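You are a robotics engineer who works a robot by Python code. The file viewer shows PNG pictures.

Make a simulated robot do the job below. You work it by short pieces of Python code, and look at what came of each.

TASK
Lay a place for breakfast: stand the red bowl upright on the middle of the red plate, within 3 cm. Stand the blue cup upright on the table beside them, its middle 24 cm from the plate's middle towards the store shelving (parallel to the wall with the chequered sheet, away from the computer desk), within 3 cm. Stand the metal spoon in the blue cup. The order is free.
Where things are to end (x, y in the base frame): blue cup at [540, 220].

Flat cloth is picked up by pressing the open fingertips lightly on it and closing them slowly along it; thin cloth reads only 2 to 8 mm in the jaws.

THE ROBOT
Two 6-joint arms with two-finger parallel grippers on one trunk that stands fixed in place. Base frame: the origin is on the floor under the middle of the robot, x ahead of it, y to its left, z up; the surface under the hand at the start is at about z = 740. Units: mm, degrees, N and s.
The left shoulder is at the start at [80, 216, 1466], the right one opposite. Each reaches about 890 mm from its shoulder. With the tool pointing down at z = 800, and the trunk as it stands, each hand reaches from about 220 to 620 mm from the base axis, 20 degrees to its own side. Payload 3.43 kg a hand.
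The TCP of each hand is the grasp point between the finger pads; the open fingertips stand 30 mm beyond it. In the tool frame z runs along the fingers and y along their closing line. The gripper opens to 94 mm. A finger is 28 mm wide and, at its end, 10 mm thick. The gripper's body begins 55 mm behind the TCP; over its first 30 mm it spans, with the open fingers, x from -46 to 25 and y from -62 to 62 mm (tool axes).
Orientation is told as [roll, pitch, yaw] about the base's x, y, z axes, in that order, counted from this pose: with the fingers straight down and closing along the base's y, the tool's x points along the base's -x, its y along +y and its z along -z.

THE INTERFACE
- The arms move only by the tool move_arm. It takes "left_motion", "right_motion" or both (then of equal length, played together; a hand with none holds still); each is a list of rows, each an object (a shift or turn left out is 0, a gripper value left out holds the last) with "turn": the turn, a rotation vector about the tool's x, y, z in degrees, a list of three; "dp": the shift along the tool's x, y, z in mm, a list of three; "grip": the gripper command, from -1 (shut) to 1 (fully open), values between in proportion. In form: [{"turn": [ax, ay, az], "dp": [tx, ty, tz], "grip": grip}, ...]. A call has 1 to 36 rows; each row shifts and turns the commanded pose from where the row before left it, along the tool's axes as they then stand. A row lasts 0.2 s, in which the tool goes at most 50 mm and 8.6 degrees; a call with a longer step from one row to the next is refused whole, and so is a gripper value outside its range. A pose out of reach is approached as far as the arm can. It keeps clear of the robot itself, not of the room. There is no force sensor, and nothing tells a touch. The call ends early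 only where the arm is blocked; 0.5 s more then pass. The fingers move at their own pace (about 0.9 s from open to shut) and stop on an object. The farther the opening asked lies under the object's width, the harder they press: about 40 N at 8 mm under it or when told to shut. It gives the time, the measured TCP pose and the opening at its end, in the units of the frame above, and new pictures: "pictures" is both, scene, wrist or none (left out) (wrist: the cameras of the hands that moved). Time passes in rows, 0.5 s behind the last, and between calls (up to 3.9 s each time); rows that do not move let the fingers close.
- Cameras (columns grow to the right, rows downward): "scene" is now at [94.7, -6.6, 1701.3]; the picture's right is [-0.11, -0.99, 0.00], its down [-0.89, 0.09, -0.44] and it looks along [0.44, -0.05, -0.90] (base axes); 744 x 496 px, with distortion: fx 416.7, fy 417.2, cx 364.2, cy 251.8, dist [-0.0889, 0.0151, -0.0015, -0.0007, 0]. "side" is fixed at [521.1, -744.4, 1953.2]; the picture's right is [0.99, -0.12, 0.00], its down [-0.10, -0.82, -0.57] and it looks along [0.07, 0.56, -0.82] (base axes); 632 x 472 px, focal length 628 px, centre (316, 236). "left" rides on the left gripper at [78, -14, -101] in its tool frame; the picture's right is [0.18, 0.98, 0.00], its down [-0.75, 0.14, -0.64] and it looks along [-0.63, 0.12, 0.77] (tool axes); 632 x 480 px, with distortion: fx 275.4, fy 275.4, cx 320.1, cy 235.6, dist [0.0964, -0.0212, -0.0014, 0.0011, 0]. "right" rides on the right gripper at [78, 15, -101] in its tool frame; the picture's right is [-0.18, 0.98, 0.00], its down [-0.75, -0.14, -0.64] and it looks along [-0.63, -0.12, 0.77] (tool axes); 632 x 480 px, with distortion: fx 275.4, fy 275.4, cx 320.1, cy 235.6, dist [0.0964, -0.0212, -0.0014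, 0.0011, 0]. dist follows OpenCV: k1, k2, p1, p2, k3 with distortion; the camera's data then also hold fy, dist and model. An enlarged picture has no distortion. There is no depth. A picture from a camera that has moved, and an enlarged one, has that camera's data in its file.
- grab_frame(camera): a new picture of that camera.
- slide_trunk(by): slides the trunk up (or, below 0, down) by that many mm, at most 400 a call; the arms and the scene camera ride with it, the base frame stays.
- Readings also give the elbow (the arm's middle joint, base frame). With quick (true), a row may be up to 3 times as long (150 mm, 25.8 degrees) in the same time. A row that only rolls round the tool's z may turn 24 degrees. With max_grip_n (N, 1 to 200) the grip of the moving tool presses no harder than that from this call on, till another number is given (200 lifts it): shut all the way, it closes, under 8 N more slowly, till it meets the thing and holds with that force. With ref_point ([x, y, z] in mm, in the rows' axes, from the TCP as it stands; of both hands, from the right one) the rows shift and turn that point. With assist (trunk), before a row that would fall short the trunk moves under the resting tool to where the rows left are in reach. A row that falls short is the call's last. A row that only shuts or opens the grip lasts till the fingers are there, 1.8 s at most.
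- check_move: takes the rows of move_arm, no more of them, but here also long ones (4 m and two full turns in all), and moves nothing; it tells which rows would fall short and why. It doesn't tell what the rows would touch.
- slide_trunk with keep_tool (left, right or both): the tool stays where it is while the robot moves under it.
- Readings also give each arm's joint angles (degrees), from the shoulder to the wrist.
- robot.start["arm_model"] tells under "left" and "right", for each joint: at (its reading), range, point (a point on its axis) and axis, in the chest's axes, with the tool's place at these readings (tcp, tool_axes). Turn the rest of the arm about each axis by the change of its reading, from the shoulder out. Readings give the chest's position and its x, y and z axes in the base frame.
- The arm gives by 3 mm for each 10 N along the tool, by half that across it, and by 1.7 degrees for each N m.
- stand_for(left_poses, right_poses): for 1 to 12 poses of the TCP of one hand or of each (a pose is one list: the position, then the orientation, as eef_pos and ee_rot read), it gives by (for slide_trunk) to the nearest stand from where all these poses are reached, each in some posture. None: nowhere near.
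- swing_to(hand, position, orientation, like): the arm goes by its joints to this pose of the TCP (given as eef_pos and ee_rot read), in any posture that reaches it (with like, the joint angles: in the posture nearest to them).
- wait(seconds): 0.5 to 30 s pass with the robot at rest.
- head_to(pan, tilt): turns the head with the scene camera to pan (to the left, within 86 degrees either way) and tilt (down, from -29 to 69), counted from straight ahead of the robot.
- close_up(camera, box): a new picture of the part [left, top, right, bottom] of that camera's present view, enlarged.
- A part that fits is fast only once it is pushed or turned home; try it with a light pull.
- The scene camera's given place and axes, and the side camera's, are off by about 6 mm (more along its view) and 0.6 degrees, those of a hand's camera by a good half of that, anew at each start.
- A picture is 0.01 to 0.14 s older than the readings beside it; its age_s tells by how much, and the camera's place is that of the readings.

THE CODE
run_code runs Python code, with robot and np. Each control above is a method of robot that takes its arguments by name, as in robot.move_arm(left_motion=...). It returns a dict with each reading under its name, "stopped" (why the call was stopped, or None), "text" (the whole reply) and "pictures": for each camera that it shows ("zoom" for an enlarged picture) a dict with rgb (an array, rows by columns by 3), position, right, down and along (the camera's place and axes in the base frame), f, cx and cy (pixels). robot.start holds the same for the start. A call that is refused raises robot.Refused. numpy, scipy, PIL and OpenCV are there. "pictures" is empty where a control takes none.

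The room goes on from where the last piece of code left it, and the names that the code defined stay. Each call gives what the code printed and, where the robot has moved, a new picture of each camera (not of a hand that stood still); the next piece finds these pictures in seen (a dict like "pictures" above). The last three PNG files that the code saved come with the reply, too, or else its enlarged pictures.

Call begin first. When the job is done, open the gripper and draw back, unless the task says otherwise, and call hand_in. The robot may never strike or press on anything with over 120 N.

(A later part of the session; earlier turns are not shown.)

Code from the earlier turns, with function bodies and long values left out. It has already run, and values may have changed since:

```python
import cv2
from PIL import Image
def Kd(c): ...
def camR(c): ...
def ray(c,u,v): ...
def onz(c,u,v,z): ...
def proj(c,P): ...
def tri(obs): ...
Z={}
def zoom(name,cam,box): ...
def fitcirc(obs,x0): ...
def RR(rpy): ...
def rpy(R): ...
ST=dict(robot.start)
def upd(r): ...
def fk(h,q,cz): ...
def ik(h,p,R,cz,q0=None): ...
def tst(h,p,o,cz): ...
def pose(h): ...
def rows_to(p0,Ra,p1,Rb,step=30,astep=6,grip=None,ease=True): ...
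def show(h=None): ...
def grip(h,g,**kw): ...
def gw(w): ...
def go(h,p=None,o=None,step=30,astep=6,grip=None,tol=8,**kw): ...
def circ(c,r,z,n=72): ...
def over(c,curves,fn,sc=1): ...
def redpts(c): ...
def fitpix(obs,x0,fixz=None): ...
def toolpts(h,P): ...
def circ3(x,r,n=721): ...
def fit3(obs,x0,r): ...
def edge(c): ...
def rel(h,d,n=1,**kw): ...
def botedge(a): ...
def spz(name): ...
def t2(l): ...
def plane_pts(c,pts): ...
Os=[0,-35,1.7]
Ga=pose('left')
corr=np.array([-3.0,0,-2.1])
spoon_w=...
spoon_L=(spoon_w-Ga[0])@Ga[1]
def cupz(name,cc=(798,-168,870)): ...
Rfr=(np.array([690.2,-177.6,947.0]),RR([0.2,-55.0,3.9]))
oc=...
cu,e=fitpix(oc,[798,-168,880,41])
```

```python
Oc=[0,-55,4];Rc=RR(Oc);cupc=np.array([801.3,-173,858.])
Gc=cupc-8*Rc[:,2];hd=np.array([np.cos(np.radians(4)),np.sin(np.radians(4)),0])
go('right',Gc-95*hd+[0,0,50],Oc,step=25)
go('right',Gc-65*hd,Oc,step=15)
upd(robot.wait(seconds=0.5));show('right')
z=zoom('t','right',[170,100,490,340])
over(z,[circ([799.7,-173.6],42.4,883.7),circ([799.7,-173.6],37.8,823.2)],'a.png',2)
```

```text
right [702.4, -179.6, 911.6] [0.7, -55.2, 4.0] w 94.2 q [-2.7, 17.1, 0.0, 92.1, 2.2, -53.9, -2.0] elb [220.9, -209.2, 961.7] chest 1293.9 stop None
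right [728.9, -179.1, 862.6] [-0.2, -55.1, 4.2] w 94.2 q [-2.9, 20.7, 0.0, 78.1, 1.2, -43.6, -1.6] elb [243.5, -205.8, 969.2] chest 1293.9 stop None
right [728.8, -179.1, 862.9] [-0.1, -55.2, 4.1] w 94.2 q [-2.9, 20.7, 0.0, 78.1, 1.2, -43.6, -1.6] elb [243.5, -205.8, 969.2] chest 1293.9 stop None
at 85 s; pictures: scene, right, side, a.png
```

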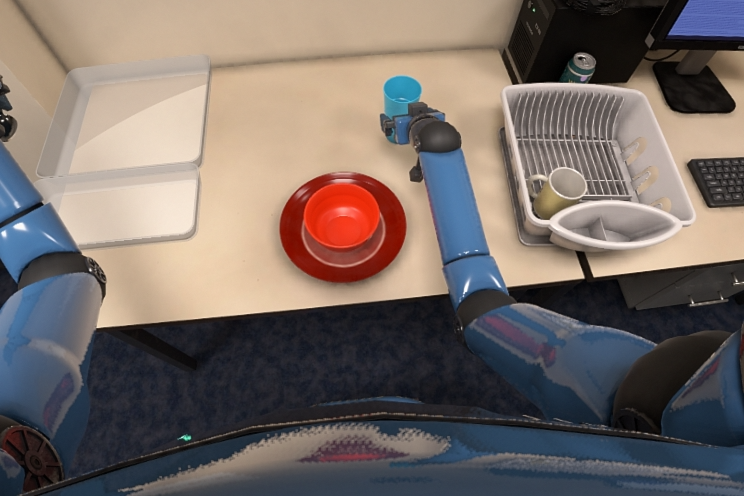

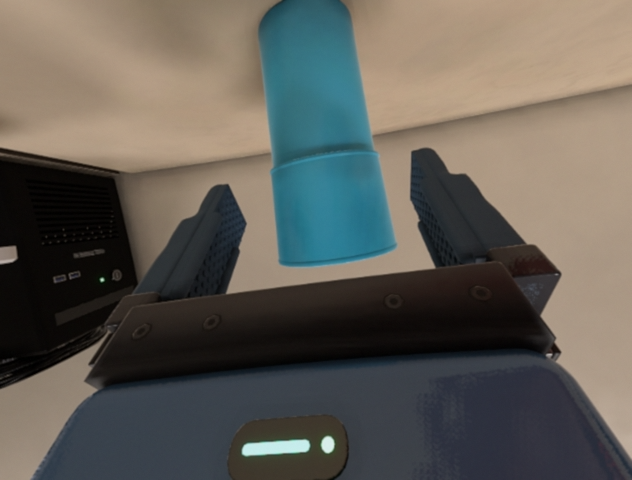

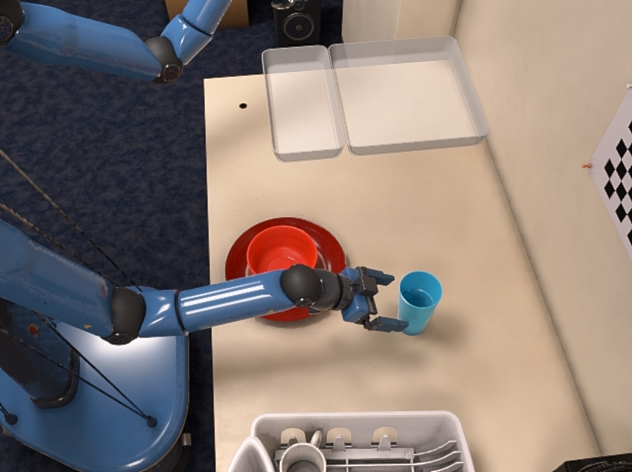

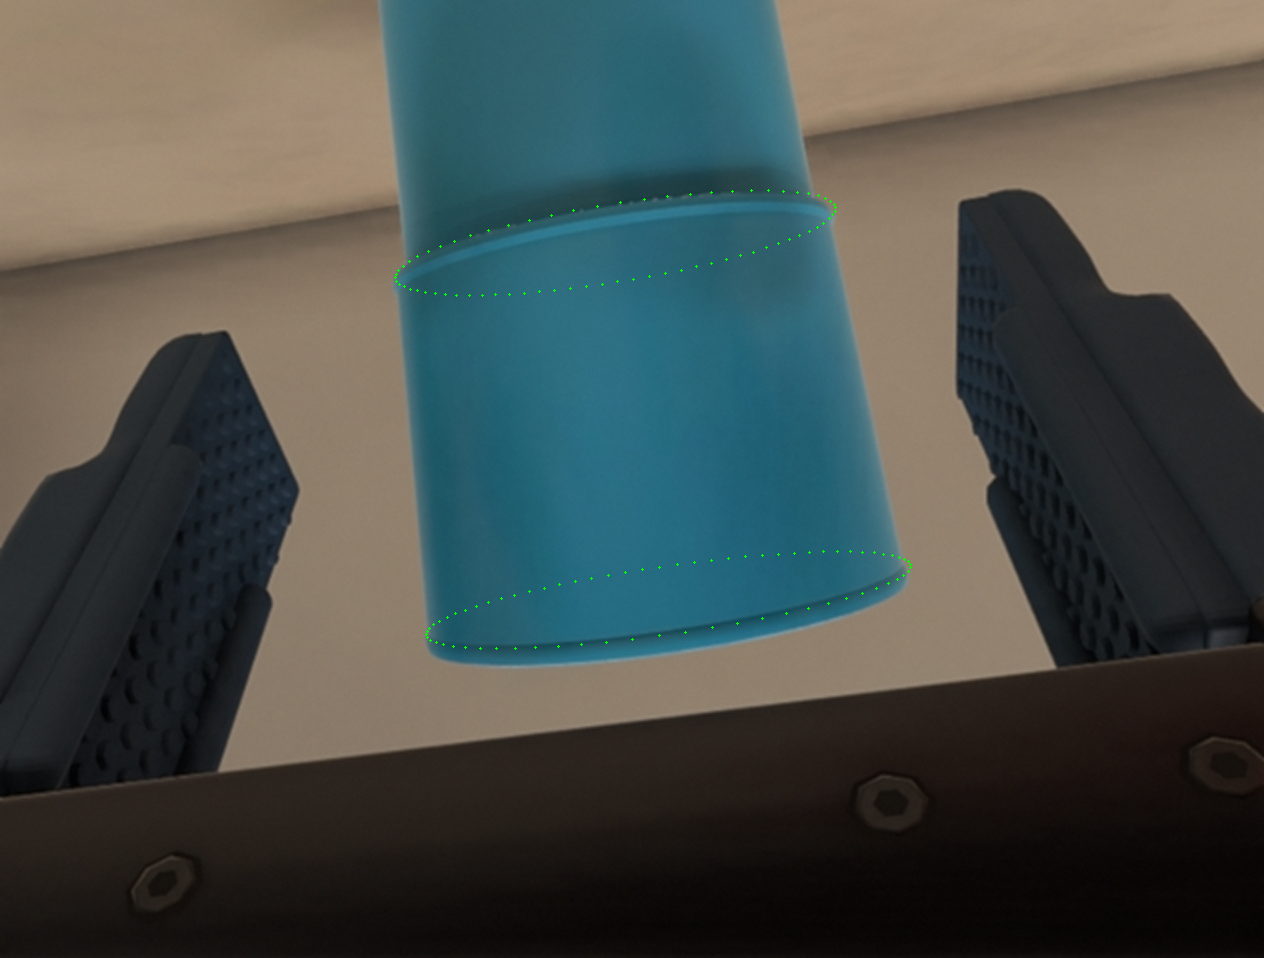

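```python
go('right',Gc-28*hd,Oc,step=10)
go('right',Gc,Oc,step=7)
upd(robot.wait(seconds=0.5));show('right')
zoom('t','side',[360,240,480,350]);zoom('t','scene',[350,55,460,160])
```

```text
right [768.8, -174.9, 862.3] [-0.1, -55.2, 4.1] w 94.2 q [-3.2, 27.6, 0.0, 67.2, 1.0, -39.6, -1.3] elb [279.1, -201.3, 990.3] chest 1293.9 stop None
right [794.0, -173.2, 863.0] [-0.1, -54.7, 3.6] w 94.2 q [-3.4, 32.8, 0.0, 58.7, 0.2, -36.8, -0.2] elb [306.6, -199.6, 1012.1] chest 1293.9 stop None
right [793.8, -173.2, 862.9] [-0.1, -54.7, 3.6] w 94.2 q [-3.4, 32.8, 0.0, 58.7, 0.2, -36.8, -0.2] elb [306.6, -199.6, 1012.1] chest 1293.9 stop None
at 88 s; pictures: scene, right, side, 165_zoom.png, 166_zoom.png
```

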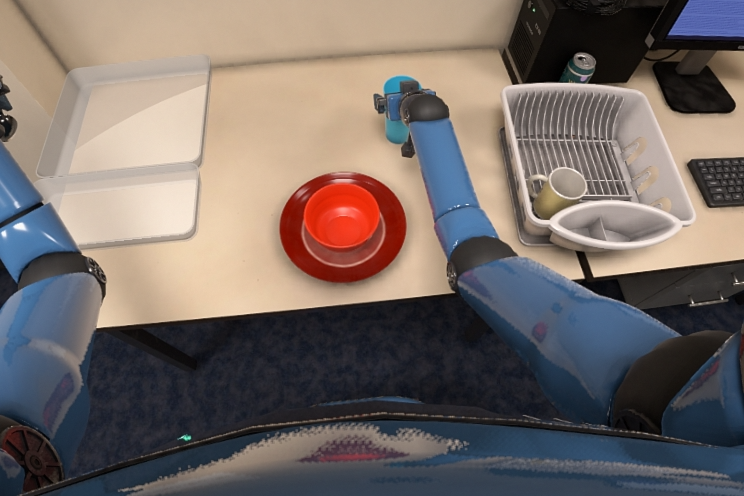

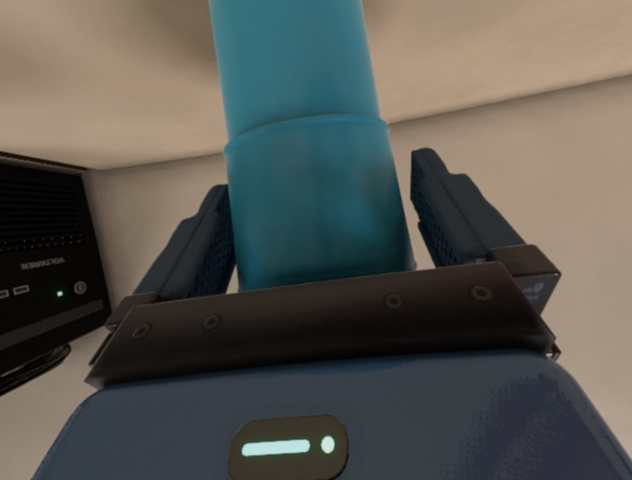

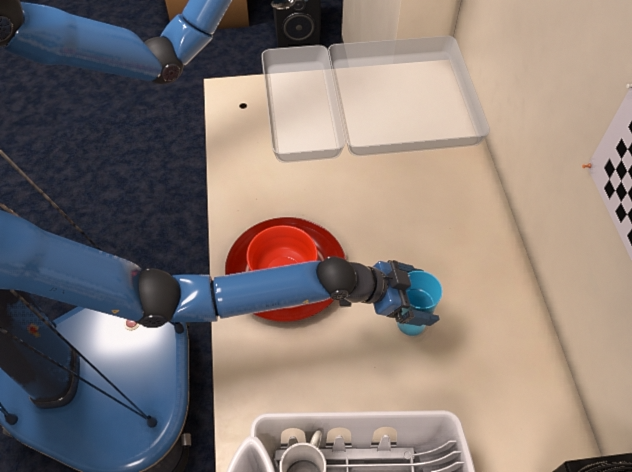

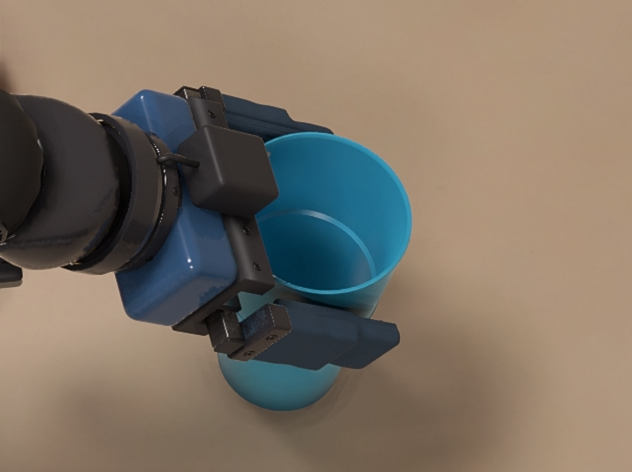

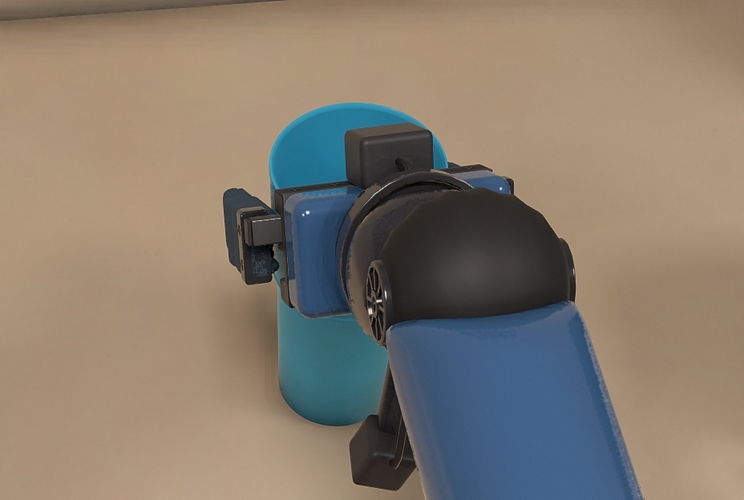

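```python
r=upd(robot.move_arm(right_motion=[{'grip':gw(w)} for w in (90,86,82,78,74,70,66,66,66,66)],max_grip_n=18));show('right')
Gcup=pose('right')
W0=robot.grab_frame(camera='right')['pictures']['right']
go('right',Gcup[0]+[0,0,25],Gcup[1],step=8)
W1=robot.grab_frame(camera='right')['pictures']['right']
Image.fromarray(np.hstack([W0['rgb'],W1['rgb']])).save('a.png')
```

```text
right [792.6, -173.0, 861.3] [-0.2, -54.6, 3.6] w 82.0 q [-3.4, 32.9, 0.0, 58.4, 0.1, -36.7, -0.2] elb [307.9, -203.9, 1012.7] chest 1293.9 stop None
right [790.8, -173.5, 887.6] [-0.2, -54.6, 3.6] w 82.0 q [-3.3, 32.4, 0.0, 64.0, 0.2, -41.8, -0.3] elb [303.6, -203.5, 1007.2] chest 1293.9 stop None
at 93 s; pictures: scene, right, side, a.png
```

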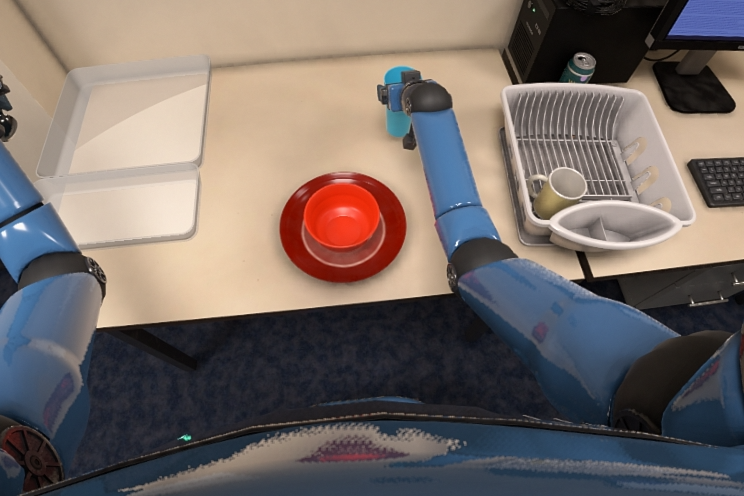

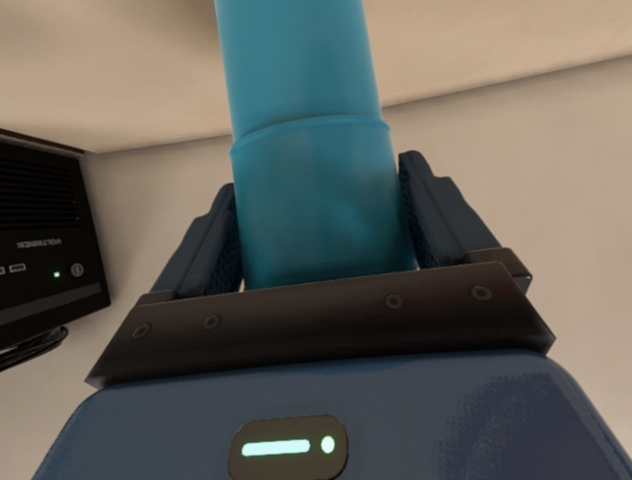

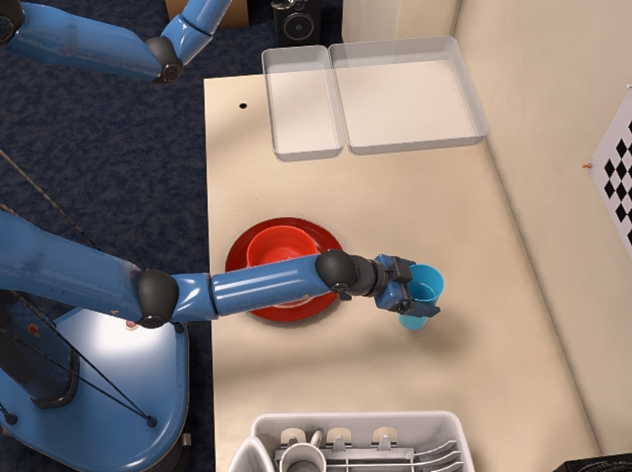

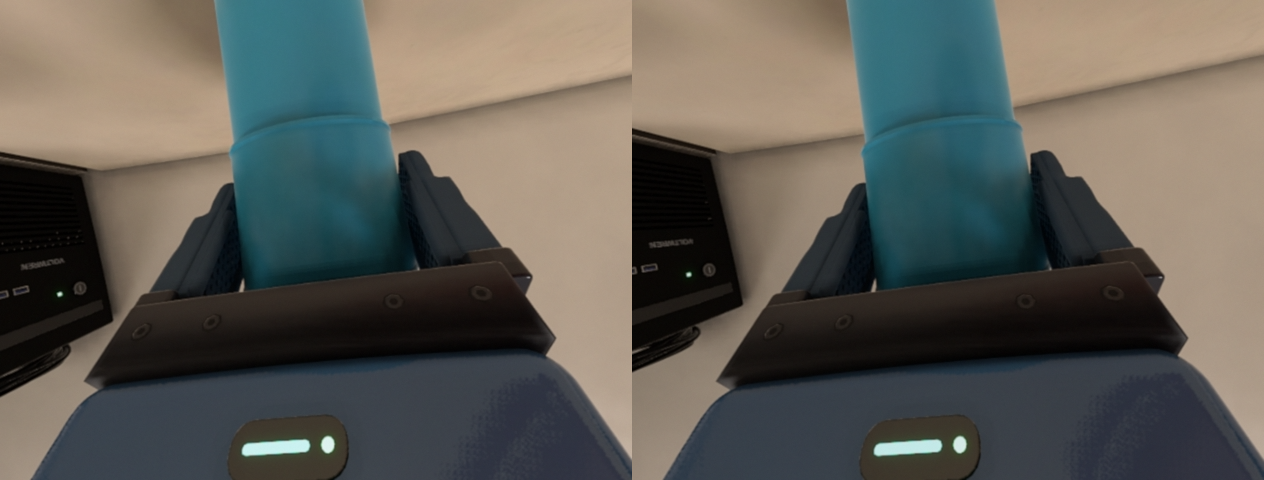

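```python
go('right',[780,-165,965],[-0.2,-54.6,4],step=20)
go('right',[700,70,965],[-0.2,-54.6,25],step=28)
go('right',[534,217,950],[-0.2,-54.6,44],step=28)
go('right',[534,217,875],[-0.2,-54.6,44],step=15)
upd(robot.wait(seconds=0.5));show('right')
zoom('t','side',[220,110,350,230]);zoom('t','scene',[160,130,330,290])
```

```text
right [782.0, -166.4, 966.9] [-0.1, -54.6, 4.1] w 82.0 q [-4.0, 32.4, 0.0, 78.2, -0.1, -56.0, 0.0] elb [302.4, -200.8, 1007.3] chest 1293.9 stop None
right [699.8, 71.1, 964.9] [-0.2, -54.4, 25.2] w 82.0 q [-25.0, 29.1, 0.0, 83.5, -0.3, -58.1, 0.1] elb [268.0, -126.6, 997.4] chest 1293.9 stop None
right [533.5, 217.8, 947.2] [-0.3, -55.2, 44.1] w 82.0 q [-43.7, 19.4, 0.0, 95.5, -0.1, -59.9, -0.1] elb [194.6, -107.6, 962.0] chest 1293.9 stop None
right [534.3, 216.5, 876.3] [-0.2, -54.5, 43.8] w 82.0 q [-43.5, 17.1, 0.0, 86.0, 0.1, -48.6, -0.3] elb [180.5, -118.9, 960.7] chest 1293.9 stop None
right [534.3, 216.6, 876.5] [-0.2, -54.5, 43.8] w 82.0 q [-43.5, 17.1, 0.0, 86.0, 0.1, -48.7, -0.3] elb [180.5, -118.9, 960.7] chest 1293.9 stop None
at 102 s; pictures: scene, right, side, 183_zoom.png, 184_zoom.png
```

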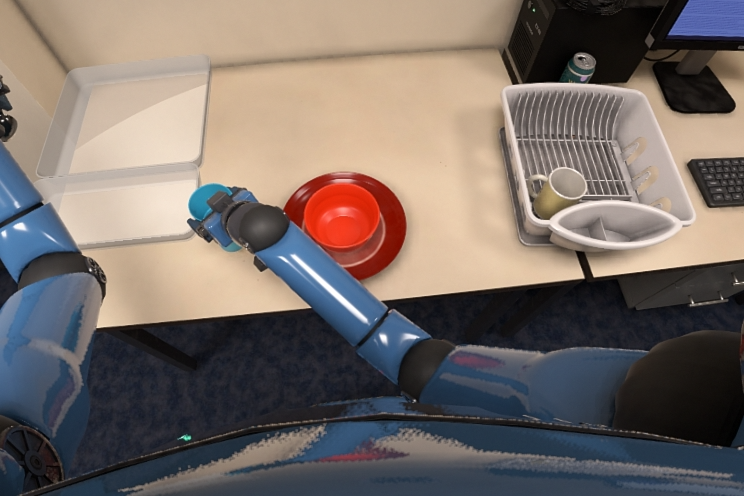

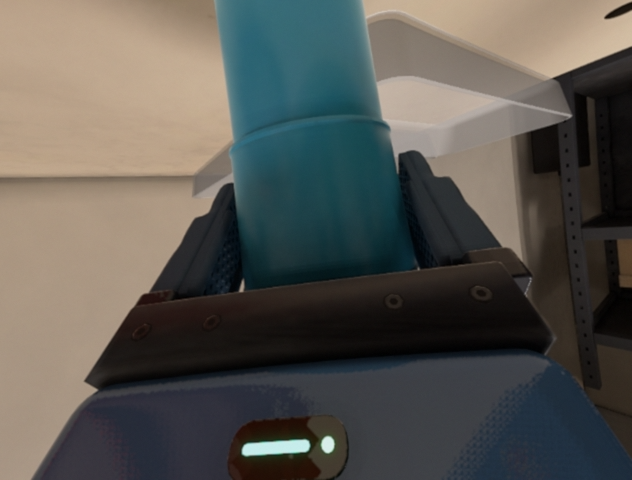

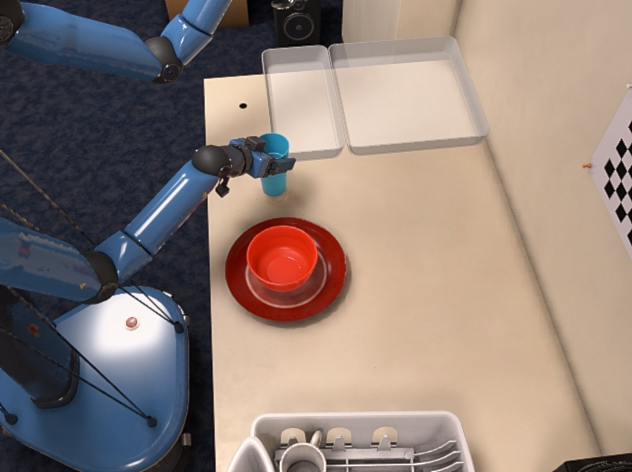

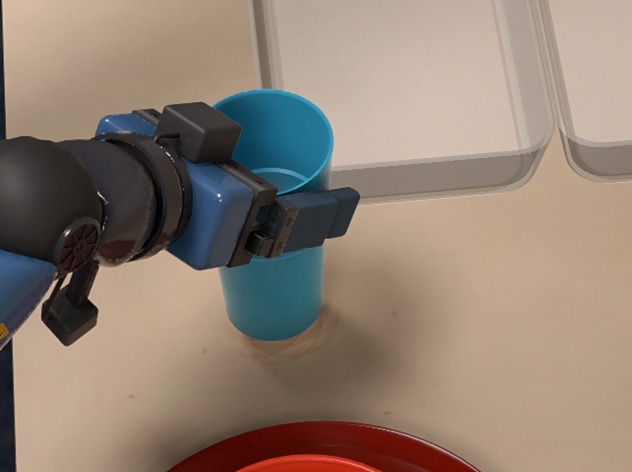

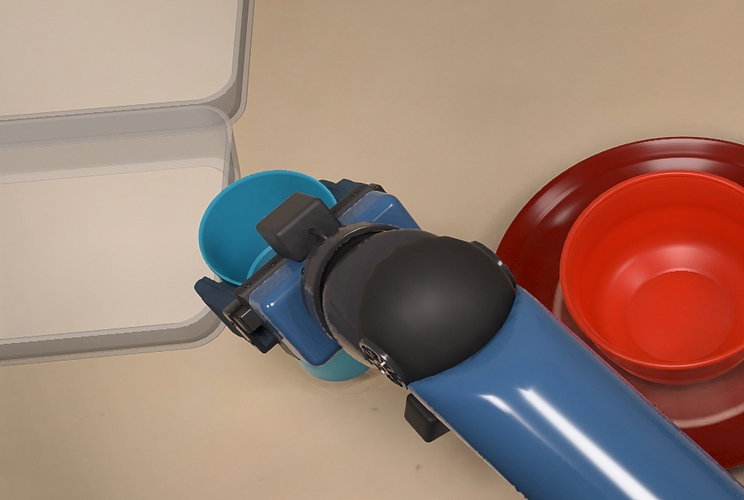

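```python
Of=[-0.2,-54.6,44]
go('right',[534,217,864],Of,step=5)
go('right',[534,217,860.3],Of,step=2)
W2=robot.grab_frame(camera='right')['pictures']['right']
r=upd(robot.move_arm(right_motion=[{'grip':gw(w)} for w in (80,83,86,89,92,94,94,94)]));show('right')
W3=robot.grab_frame(camera='right')['pictures']['right']
Image.fromarray(np.hstack([W2['rgb'],W3['rgb']])).save('a.png')
zoom('t','side',[220,110,350,230]);Image.fromarray(Z['t']['rgb']).save('b.png')
```

```text
right [532.7, 217.6, 862.8] [-0.2, -54.3, 43.9] w 82.0 q [-43.8, 16.9, 0.0, 84.1, -0.2, -46.5, 0.2] elb [182.9, -118.4, 958.4] chest 1293.9 stop None
right [533.0, 215.7, 862.1] [0.1, -54.6, 43.6] w 82.0 q [-43.5, 16.9, 0.0, 83.8, 0.3, -46.1, -0.4] elb [184.1, -120.4, 958.3] chest 1294.3 stop None
right [535.4, 216.3, 859.2] [-0.5, -54.7, 44.4] w 91.6 q [-43.4, 16.8, 0.0, 83.5, 0.5, -45.6, -1.0] elb [184.1, -120.4, 958.3] chest 1294.2 stop None
at 106 s; pictures: scene, right, side, a.png, b.png
```

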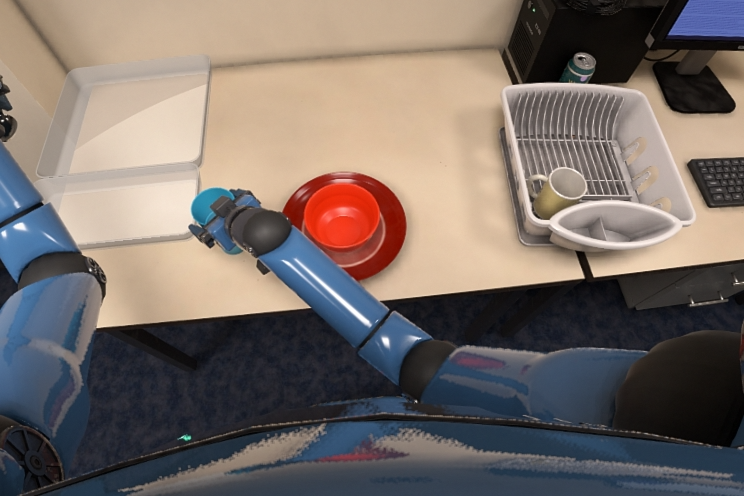

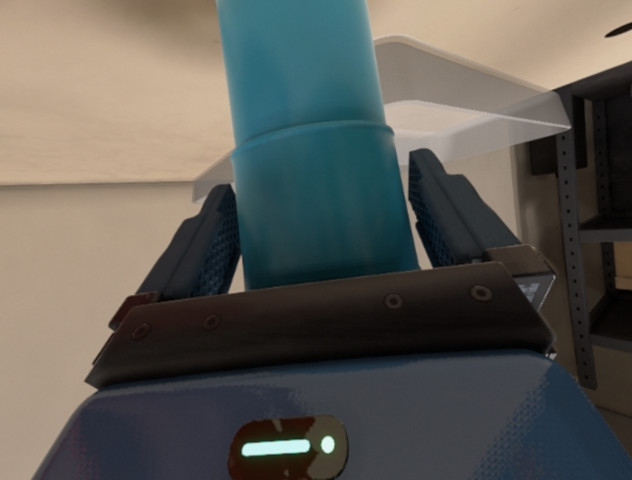

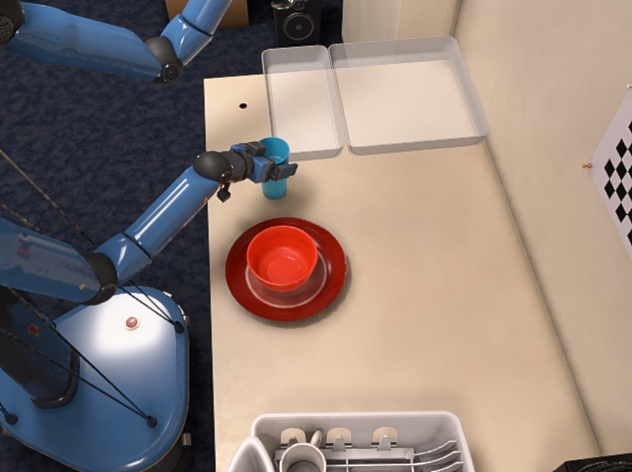

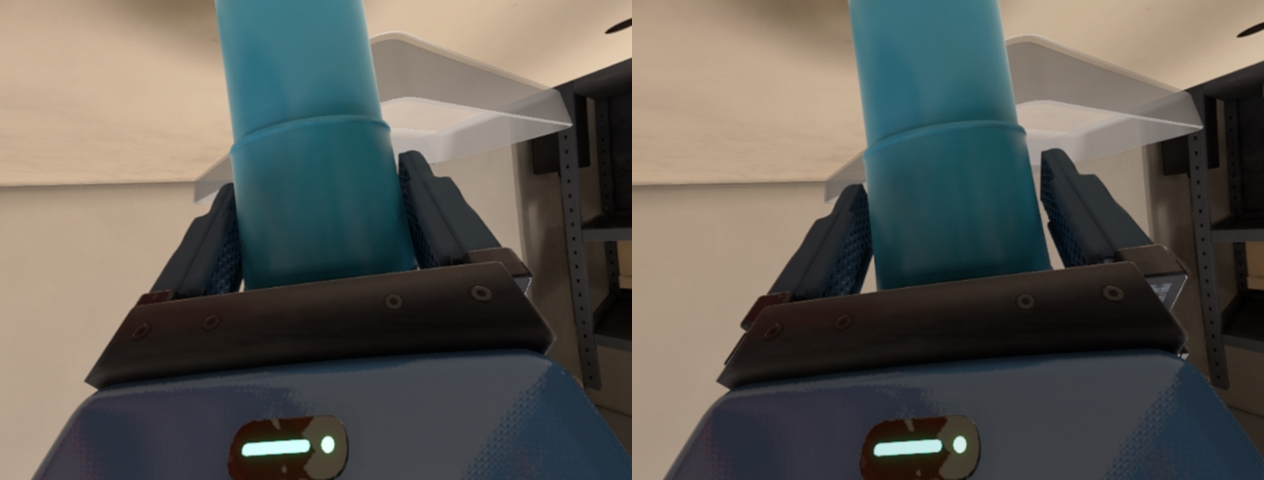

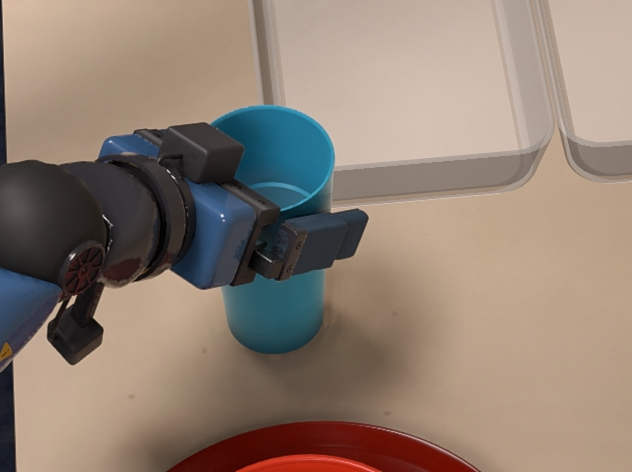

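```python
grip('right',1.0)
h44=np.array([np.cos(np.radians(44.2)),np.sin(np.radians(44.2)),0])
rel('right',-70*h44+[0,0,3],n=10)
go('right',pose('right')[0]-20*h44+[0,0,90],Of,step=20)
upd(robot.wait(seconds=0.5));cupz('cv1',(540,223,870))
go('right',[490,150,985],[0,-30,44],step=20)
upd(robot.wait(seconds=0.5));cupz('cv2',(540,223,870))
go('right',[470,185,975],[0,-30,44],step=20)
upd(robot.wait(seconds=0.5));cupz('cv3',(540,223,870))
Image.fromarray(np.vstack([np.hstack([Z['cv1']['rgb'],Z['cv2']['rgb']]),np.hstack([Z['cv3']['rgb'],Z['cv3']['rgb']*0])])).save('a.png')
```

```text
right [535.4, 216.3, 859.2] [-0.5, -54.7, 44.4] w 91.6 q [-43.4, 16.8, 0.0, 83.5, 0.5, -45.6, -1.0] elb [184.1, -120.4, 958.3] chest 1294.2 stop None
right [483.7, 167.8, 863.5] [-0.5, -54.8, 44.4] w 91.6 q [-43.4, 5.7, 0.0, 99.0, 0.4, -49.9, -0.9] elb [133.3, -168.4, 938.8] chest 1294.2 stop None
right [469.1, 153.9, 953.1] [0.2, -54.5, 43.8] w 91.6 q [-43.1, 6.7, 0.0, 114.7, 0.9, -67.0, -0.8] elb [137.9, -160.8, 939.1] chest 1294.2 stop None
right [491.4, 149.2, 985.2] [-0.3, -29.9, 44.1] w 91.6 q [-41.2, 24.7, 0.0, 106.9, 1.2, -101.7, -2.3] elb [221.8, -94.1, 980.0] chest 1294.2 stop None
right [469.0, 184.4, 972.5] [0.0, -30.3, 43.9] w 91.6 q [-46.2, 24.6, 0.0, 104.4, -1.2, -98.7, 1.9] elb [204.7, -81.6, 983.0] chest 1294.2 stop None
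at 115 s; pictures: scene, right, side, a.png
```

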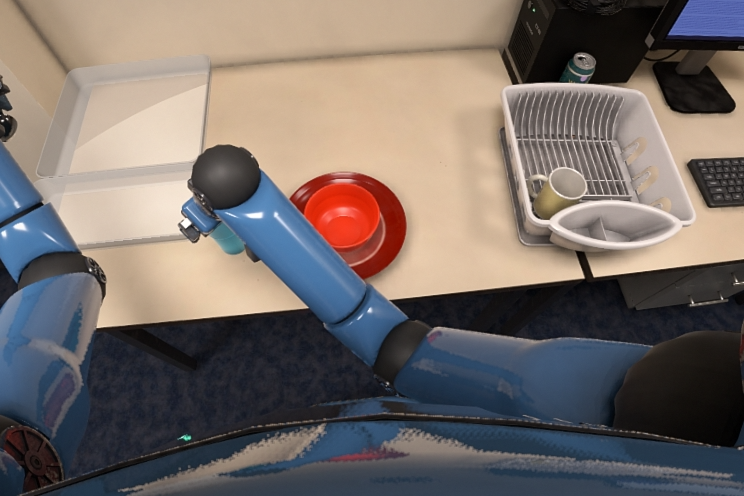

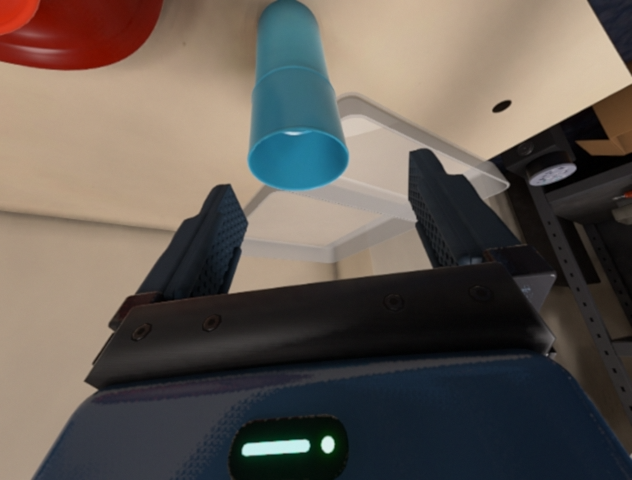

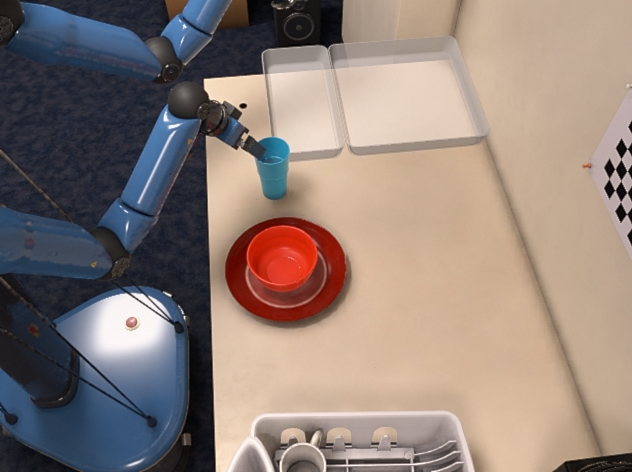

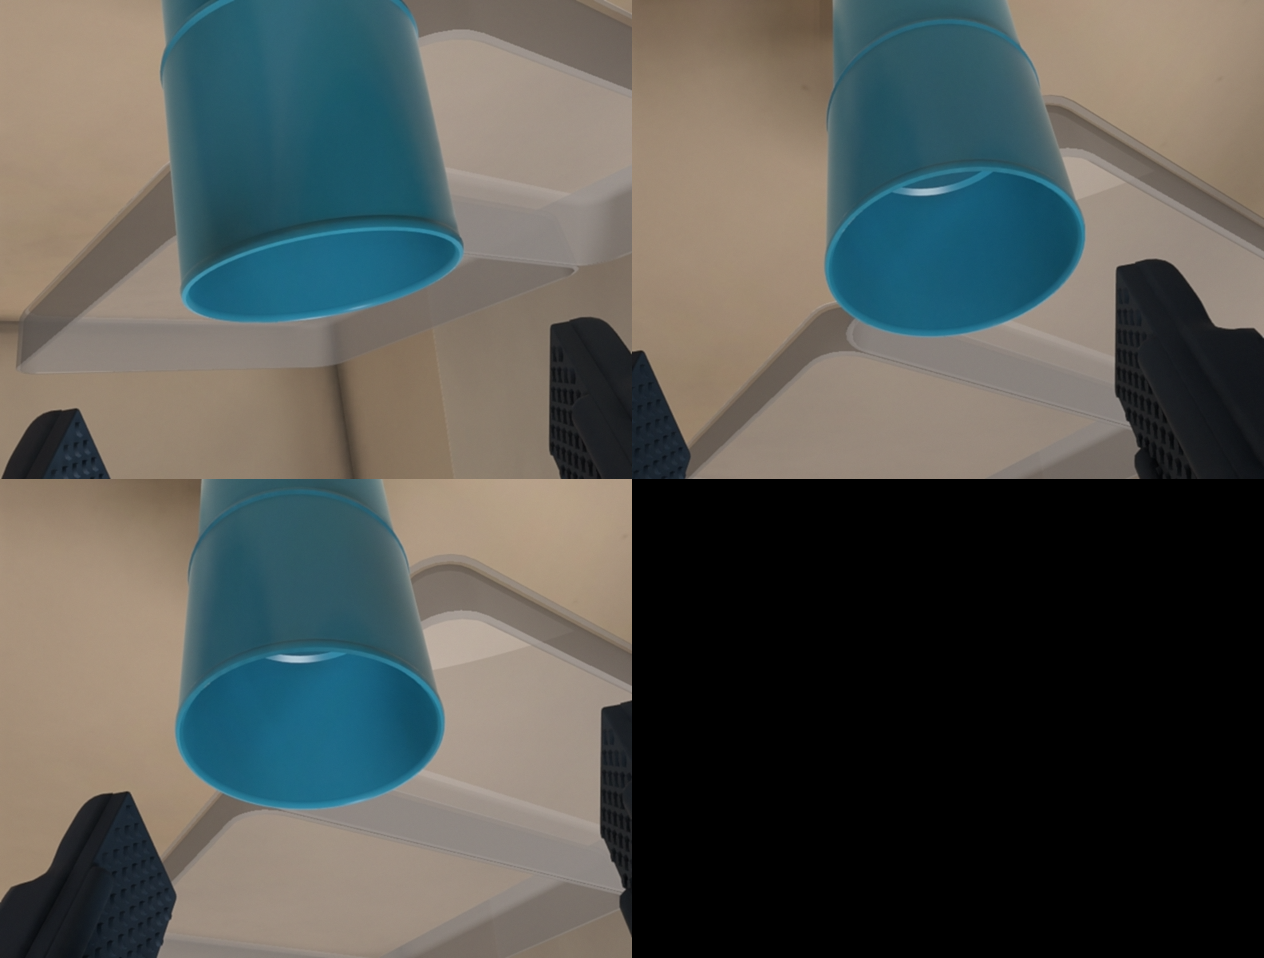

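```python
oc=[(Z['cv1'],[(181,299),(463,245),(260,322),(350,311),(420,287),(310,226),(400,224),(230,252)]),
    (Z['cv2'],[(825-632,268),(1085-632,232),(930-632,335),(980-632,163),(1040-632,299),(860-632,317),(1050-632,180)]),
    (Z['cv3'],[(176,730-479),(444,718-479),(305,809-479),(315,644-479),(220,788-479),(400,785-479)])]
cu2,e=fitpix(oc,[540,223,885,42]);print('cup',cu2,e)
dL=spoon_L[-1]-spoon_L[0];dL/=np.linalg.norm(dL)
def handover(pL,oL):
    RL=RR(oL);W=spoon_L@RL.T+pL;zR=-(RL@dL);yR=-RL[:,1];yR=yR-zR*(yR@zR);yR/=np.linalg.norm(yR)
    RRt=np.c_[np.cross(yR,zR),yR,zR];return W[-1]-7*zR,RRt,W
for cz in (1294,1340):
  for pL,oL in (([560,60,990],[0,-55,-90]),([540,60,990],[0,-55,-105])):
    pR,RRt,W=handover(np.array(pL,float),oL)
    tst('left',pL,oL,cz);tst('right',pR,RRt,cz);tst('right',pR-70*RRt[:,2],RRt,cz)
  cc=np.array([540,223.])
  for z,pt,off in ((1095,-10,25),(925,-20,52)):
    tst('right',np.r_[cc-off*h44[:2],z],[0,pt,44],cz)
```

```text
cup [536.9 218.7 884.8  41.1] 2.28
left [560, 60, 990] [0, -55, -90] 1294 q [   1.4   24.9    0.    95.    59.3 -107.6  -65.4] err 0.0 elbow [266.4 220.9 981.3] wrist [ 560.   228.  1107.5]
right [560.3 -66.5 998.4] [  0.4 -73.6  90. ] 1294 q [   5.7   22.9    0.    88.6   76.7 -101.5  -70.6] err 0.0 elbow [ 254.  -232.3  974.7] wrist [ 561.5 -263.1 1056.5]
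right [ 560.7 -133.6 1018.2] [  0.4 -73.6  90. ] 1294 q [  13.5   25.6    0.    88.    79.8 -108.9  -70. ] err 0.0 elbow [ 264.5 -259.   983.3] wrist [ 562.  -330.2 1076.3]
left [540, 60, 990] [0, -55, -105] 1294 q [   0.7   27.3    0.    90.    63.1 -115.   -74.3] err 9.7 elbow [278.9 219.  989.1] wrist [ 578.   222.8 1101.9]
right [507.5 -62.3 998.4] [  0.4 -73.6  75. ] 1294 q [  5.7   7.2   0.  110.9  71.4 -90.1 -60.5] err 0.0 elbow [ 161.9 -223.   939.4] wrist [ 457.9 -252.5 1056.5]
right [ 490.6 -127.2 1018.2] [  0.4 -73.6  75. ] 1294 q [ 15.9   7.8   0.  114.   76.5 -99.6 -59.4] err 0.0 elbow [ 162.6 -238.3  940.2] wrist [ 440.9 -317.5 1076.3]
right [ 522.1  205.6 1095. ] [0, -10, 44] 1294 q [ -43.5   52.6    0.    77.5    0.1 -115.    -0.4] err 30.1 elbow [ 305.1   -1.  1103.8] wrist [ 498.4  182.6 1280.3]
right [502.7 186.7 925. ] [0, -20, 44] 1294 q [-43.5  30.4   0.   87.7   0.2 -98.1  -0.5] err 0.0 elbow [ 236.4  -66.6 1000.6] wrist [ 452.3  138.  1117.6]
left [560, 60, 990] [0, -55, -90] 1340 q [   1.4   22.5    0.    90.1   57.5 -103.8  -71.9] err 0.0 elbow [ 252.8  220.6 1019.5] wrist [ 560.   228.  1107.5]
right [560.3 -66.5 998.4] [  0.4 -73.6  90. ] 1340 q [  5.7  21.4   0.   82.4  75.3 -99.6 -78.2] err 0.0 elbow [ 246.  -231.5 1016.4] wrist [ 561.5 -263.1 1056.5]
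right [ 560.7 -133.6 1018.2] [  0.4 -73.6  90. ] 1340 q [  13.5   23.8    0.    82.3   77.4 -107.4  -77.7] err 0.0 elbow [ 255.3 -256.8 1023.7] wrist [ 562.  -330.2 1076.3]
left [540, 60, 990] [0, -55, -105] 1340 q [   0.7   26.2    0.    84.3   59.7 -114.   -81.1] err 0.0 elbow [ 273.   218.7 1031.3] wrist [ 583.5  222.2 1107.5]
right [507.5 -62.3 998.4] [  0.4 -73.6  75. ] 1340 q [  5.7   5.    0.  105.   71.5 -87.5 -68.2] err 0.0 elbow [ 148.4 -221.7  982.5] wrist [ 457.9 -252.5 1056.5]
right [ 490.6 -127.2 1018.2] [  0.4 -73.6  75. ] 1340 q [ 15.9   5.2   0.  108.5  75.3 -97.6 -67.4] err 0.0 elbow [ 146.9 -233.9  982.6] wrist [ 440.9 -317.5 1076.3]
right [ 522.1  205.6 1095. ] [0, -10, 44] 1340 q [ -43.5   49.1    0.    77.5    0.1 -115.    -0.4] err 9.9 elbow [ 296.2   -9.4 1131.2] wrist [ 496.9  181.2 1291.2]
right [502.7 186.7 925. ] [0, -20, 44] 1340 q [-43.5  28.1   0.   83.    0.2 -91.1  -0.5] err 0.0 elbow [ 227.6  -75.  1038. ] wrist [ 452.3  138.  1117.6]
at 115 s; pictures: none, as the robot has not moved
```

```python
go('right',[500,60,1030],[0,-50,50],step=30)
r=upd(robot.slide_trunk(by=55));show()
go('right',[555,-160,1030],[0,-73.6,88],step=30,astep=6,grip=gw(50))
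go('left',[640,330,1080],[0,-50,-25],step=30,astep=6)
go('left',[560,60,1000],[0,-55,-90],step=25,astep=5)
upd(robot.wait(seconds=0.5));show()
```

```text
right [501.1, 62.0, 1033.3] [-0.3, -49.5, 50.2] w 91.6 q [-26.1, 13.5, 0.0, 125.6, 17.9, -92.0, -15.5] elb [188.5, -163.1, 950.9] chest 1294.2 stop None
left [641.5, 518.9, 1146.6] [-0.1, -35.1, 25.3] w 5.5 q [29.2, 43.0, 0.0, 93.3, 2.4, -101.3, -2.7] elb [321.1, 350.5, 1107.7] chest 1349.5 stop None
right [501.2, 59.8, 1086.4] [0.4, -49.9, 49.9] w 91.6 q [-26.0, 13.2, 0.0, 125.5, 18.3, -91.3, -15.5] elb [185.7, -161.7, 1007.6] chest 1349.5 stop None
right [552.4, -162.1, 1031.8] [0.1, -73.5, 87.8] w 50.0 q [17.0, 22.6, 0.0, 85.1, 78.1, -108.8, -76.4] elb [247.2, -267.9, 1030.3] chest 1349.5 stop None
left [638.2, 330.5, 1078.7] [0.0, -50.0, -25.2] w 5.5 q [23.5, 24.8, 0.0, 104.9, 35.1, -91.2, -35.4] elb [250.3, 291.7, 1037.8] chest 1349.5 stop None
left [562.6, 59.2, 1000.8] [-0.4, -54.9, -89.7] w 5.5 q [1.4, 22.9, 0.0, 89.7, 57.5, -104.0, -71.7] elb [255.7, 217.8, 1032.9] chest 1349.5 stop None
left [562.7, 59.5, 1000.9] [-0.5, -54.8, -89.6] w 5.5 q [1.5, 22.9, 0.0, 89.7, 57.5, -104.0, -71.7] elb [255.7, 217.8, 1032.9] chest 1349.5 stop None
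right [552.5, -162.1, 1031.8] [0.1, -73.4, 87.8] w 50.0 q [17.0, 22.6, 0.0, 85.2, 78.0, -108.7, -76.4] elb [247.2, -267.9, 1030.3] chest 1349.5 stop None
at 127 s; pictures: scene, right, left, side
```

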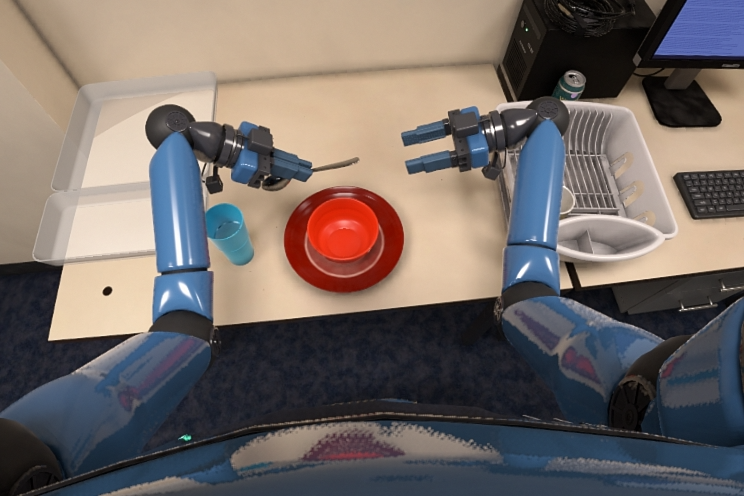

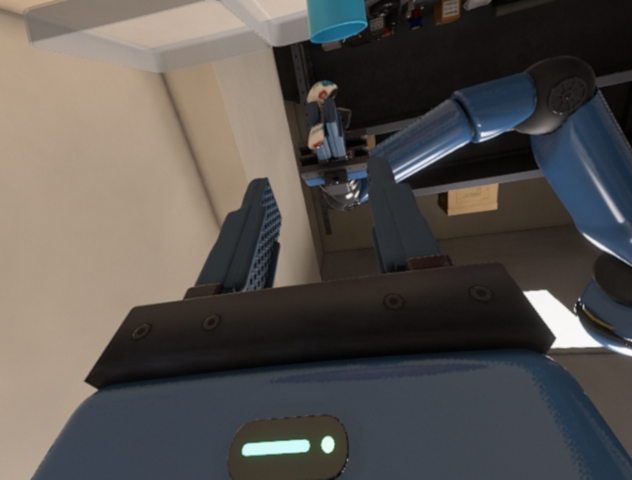

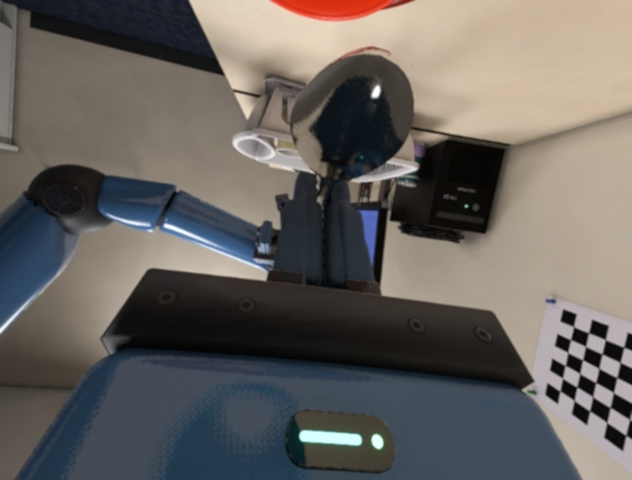

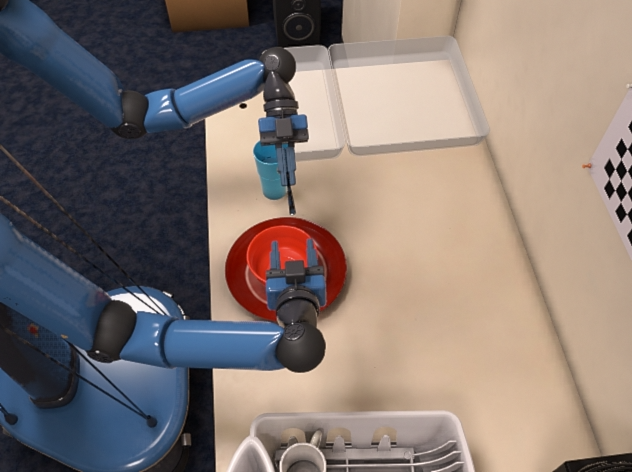

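```python
pR,RH,W=handover(pose('left')[0],ST['left_ee_rot'])
print(pR,rpy(RH),W[-1],W[0])
go('right',pR-48*RH[:,2],RH,step=15)
upd(robot.wait(seconds=0.5));show()
zr=zoom('h_r','right',[220,70,440,237]);zs=zoom('h_s','side',[240,160,340,250]);zc=zoom('h_c','scene',[260,120,430,220])
Wd=np.vstack([np.linspace(W[i],W[i+1],4) for i in range(len(W)-1)])
w=ST['right_grip_width']/2
tips=[toolpts('right',[[x,s*w,30] for x in np.linspace(-13,13,6)]) for s in(1,-1)]
over(zr,[Wd]+tips,'a.png',2);over(zs,[Wd]+tips,'b.png',2);over(zc,[Wd]+tips,'c.png',2)
```

```text
[ 563.   -67.  1008.9] [  1.4 -73.8  89. ] [ 563.   -60.3 1006.9] [561.5 119.1 954.7]
right [565.6, -109.4, 1022.1] [0.4, -74.0, 90.1] w 50.0 q [10.6, 23.6, 0.0, 81.5, 77.0, -104.5, -78.1] elb [257.4, -245.7, 1034.3] chest 1349.5 stop None
left [562.6, 59.6, 1000.9] [-0.5, -54.8, -89.6] w 5.5 q [1.5, 22.9, 0.0, 89.7, 57.5, -104.0, -71.7] elb [255.7, 217.8, 1032.9] chest 1349.5 stop None
right [565.7, -109.6, 1022.3] [0.2, -73.9, 90.2] w 50.0 q [10.6, 23.5, 0.0, 81.6, 77.0, -104.5, -78.0] elb [257.4, -245.7, 1034.3] chest 1349.5 stop None
at 129 s; pictures: scene, right, side, a.png, b.png, c.png
```

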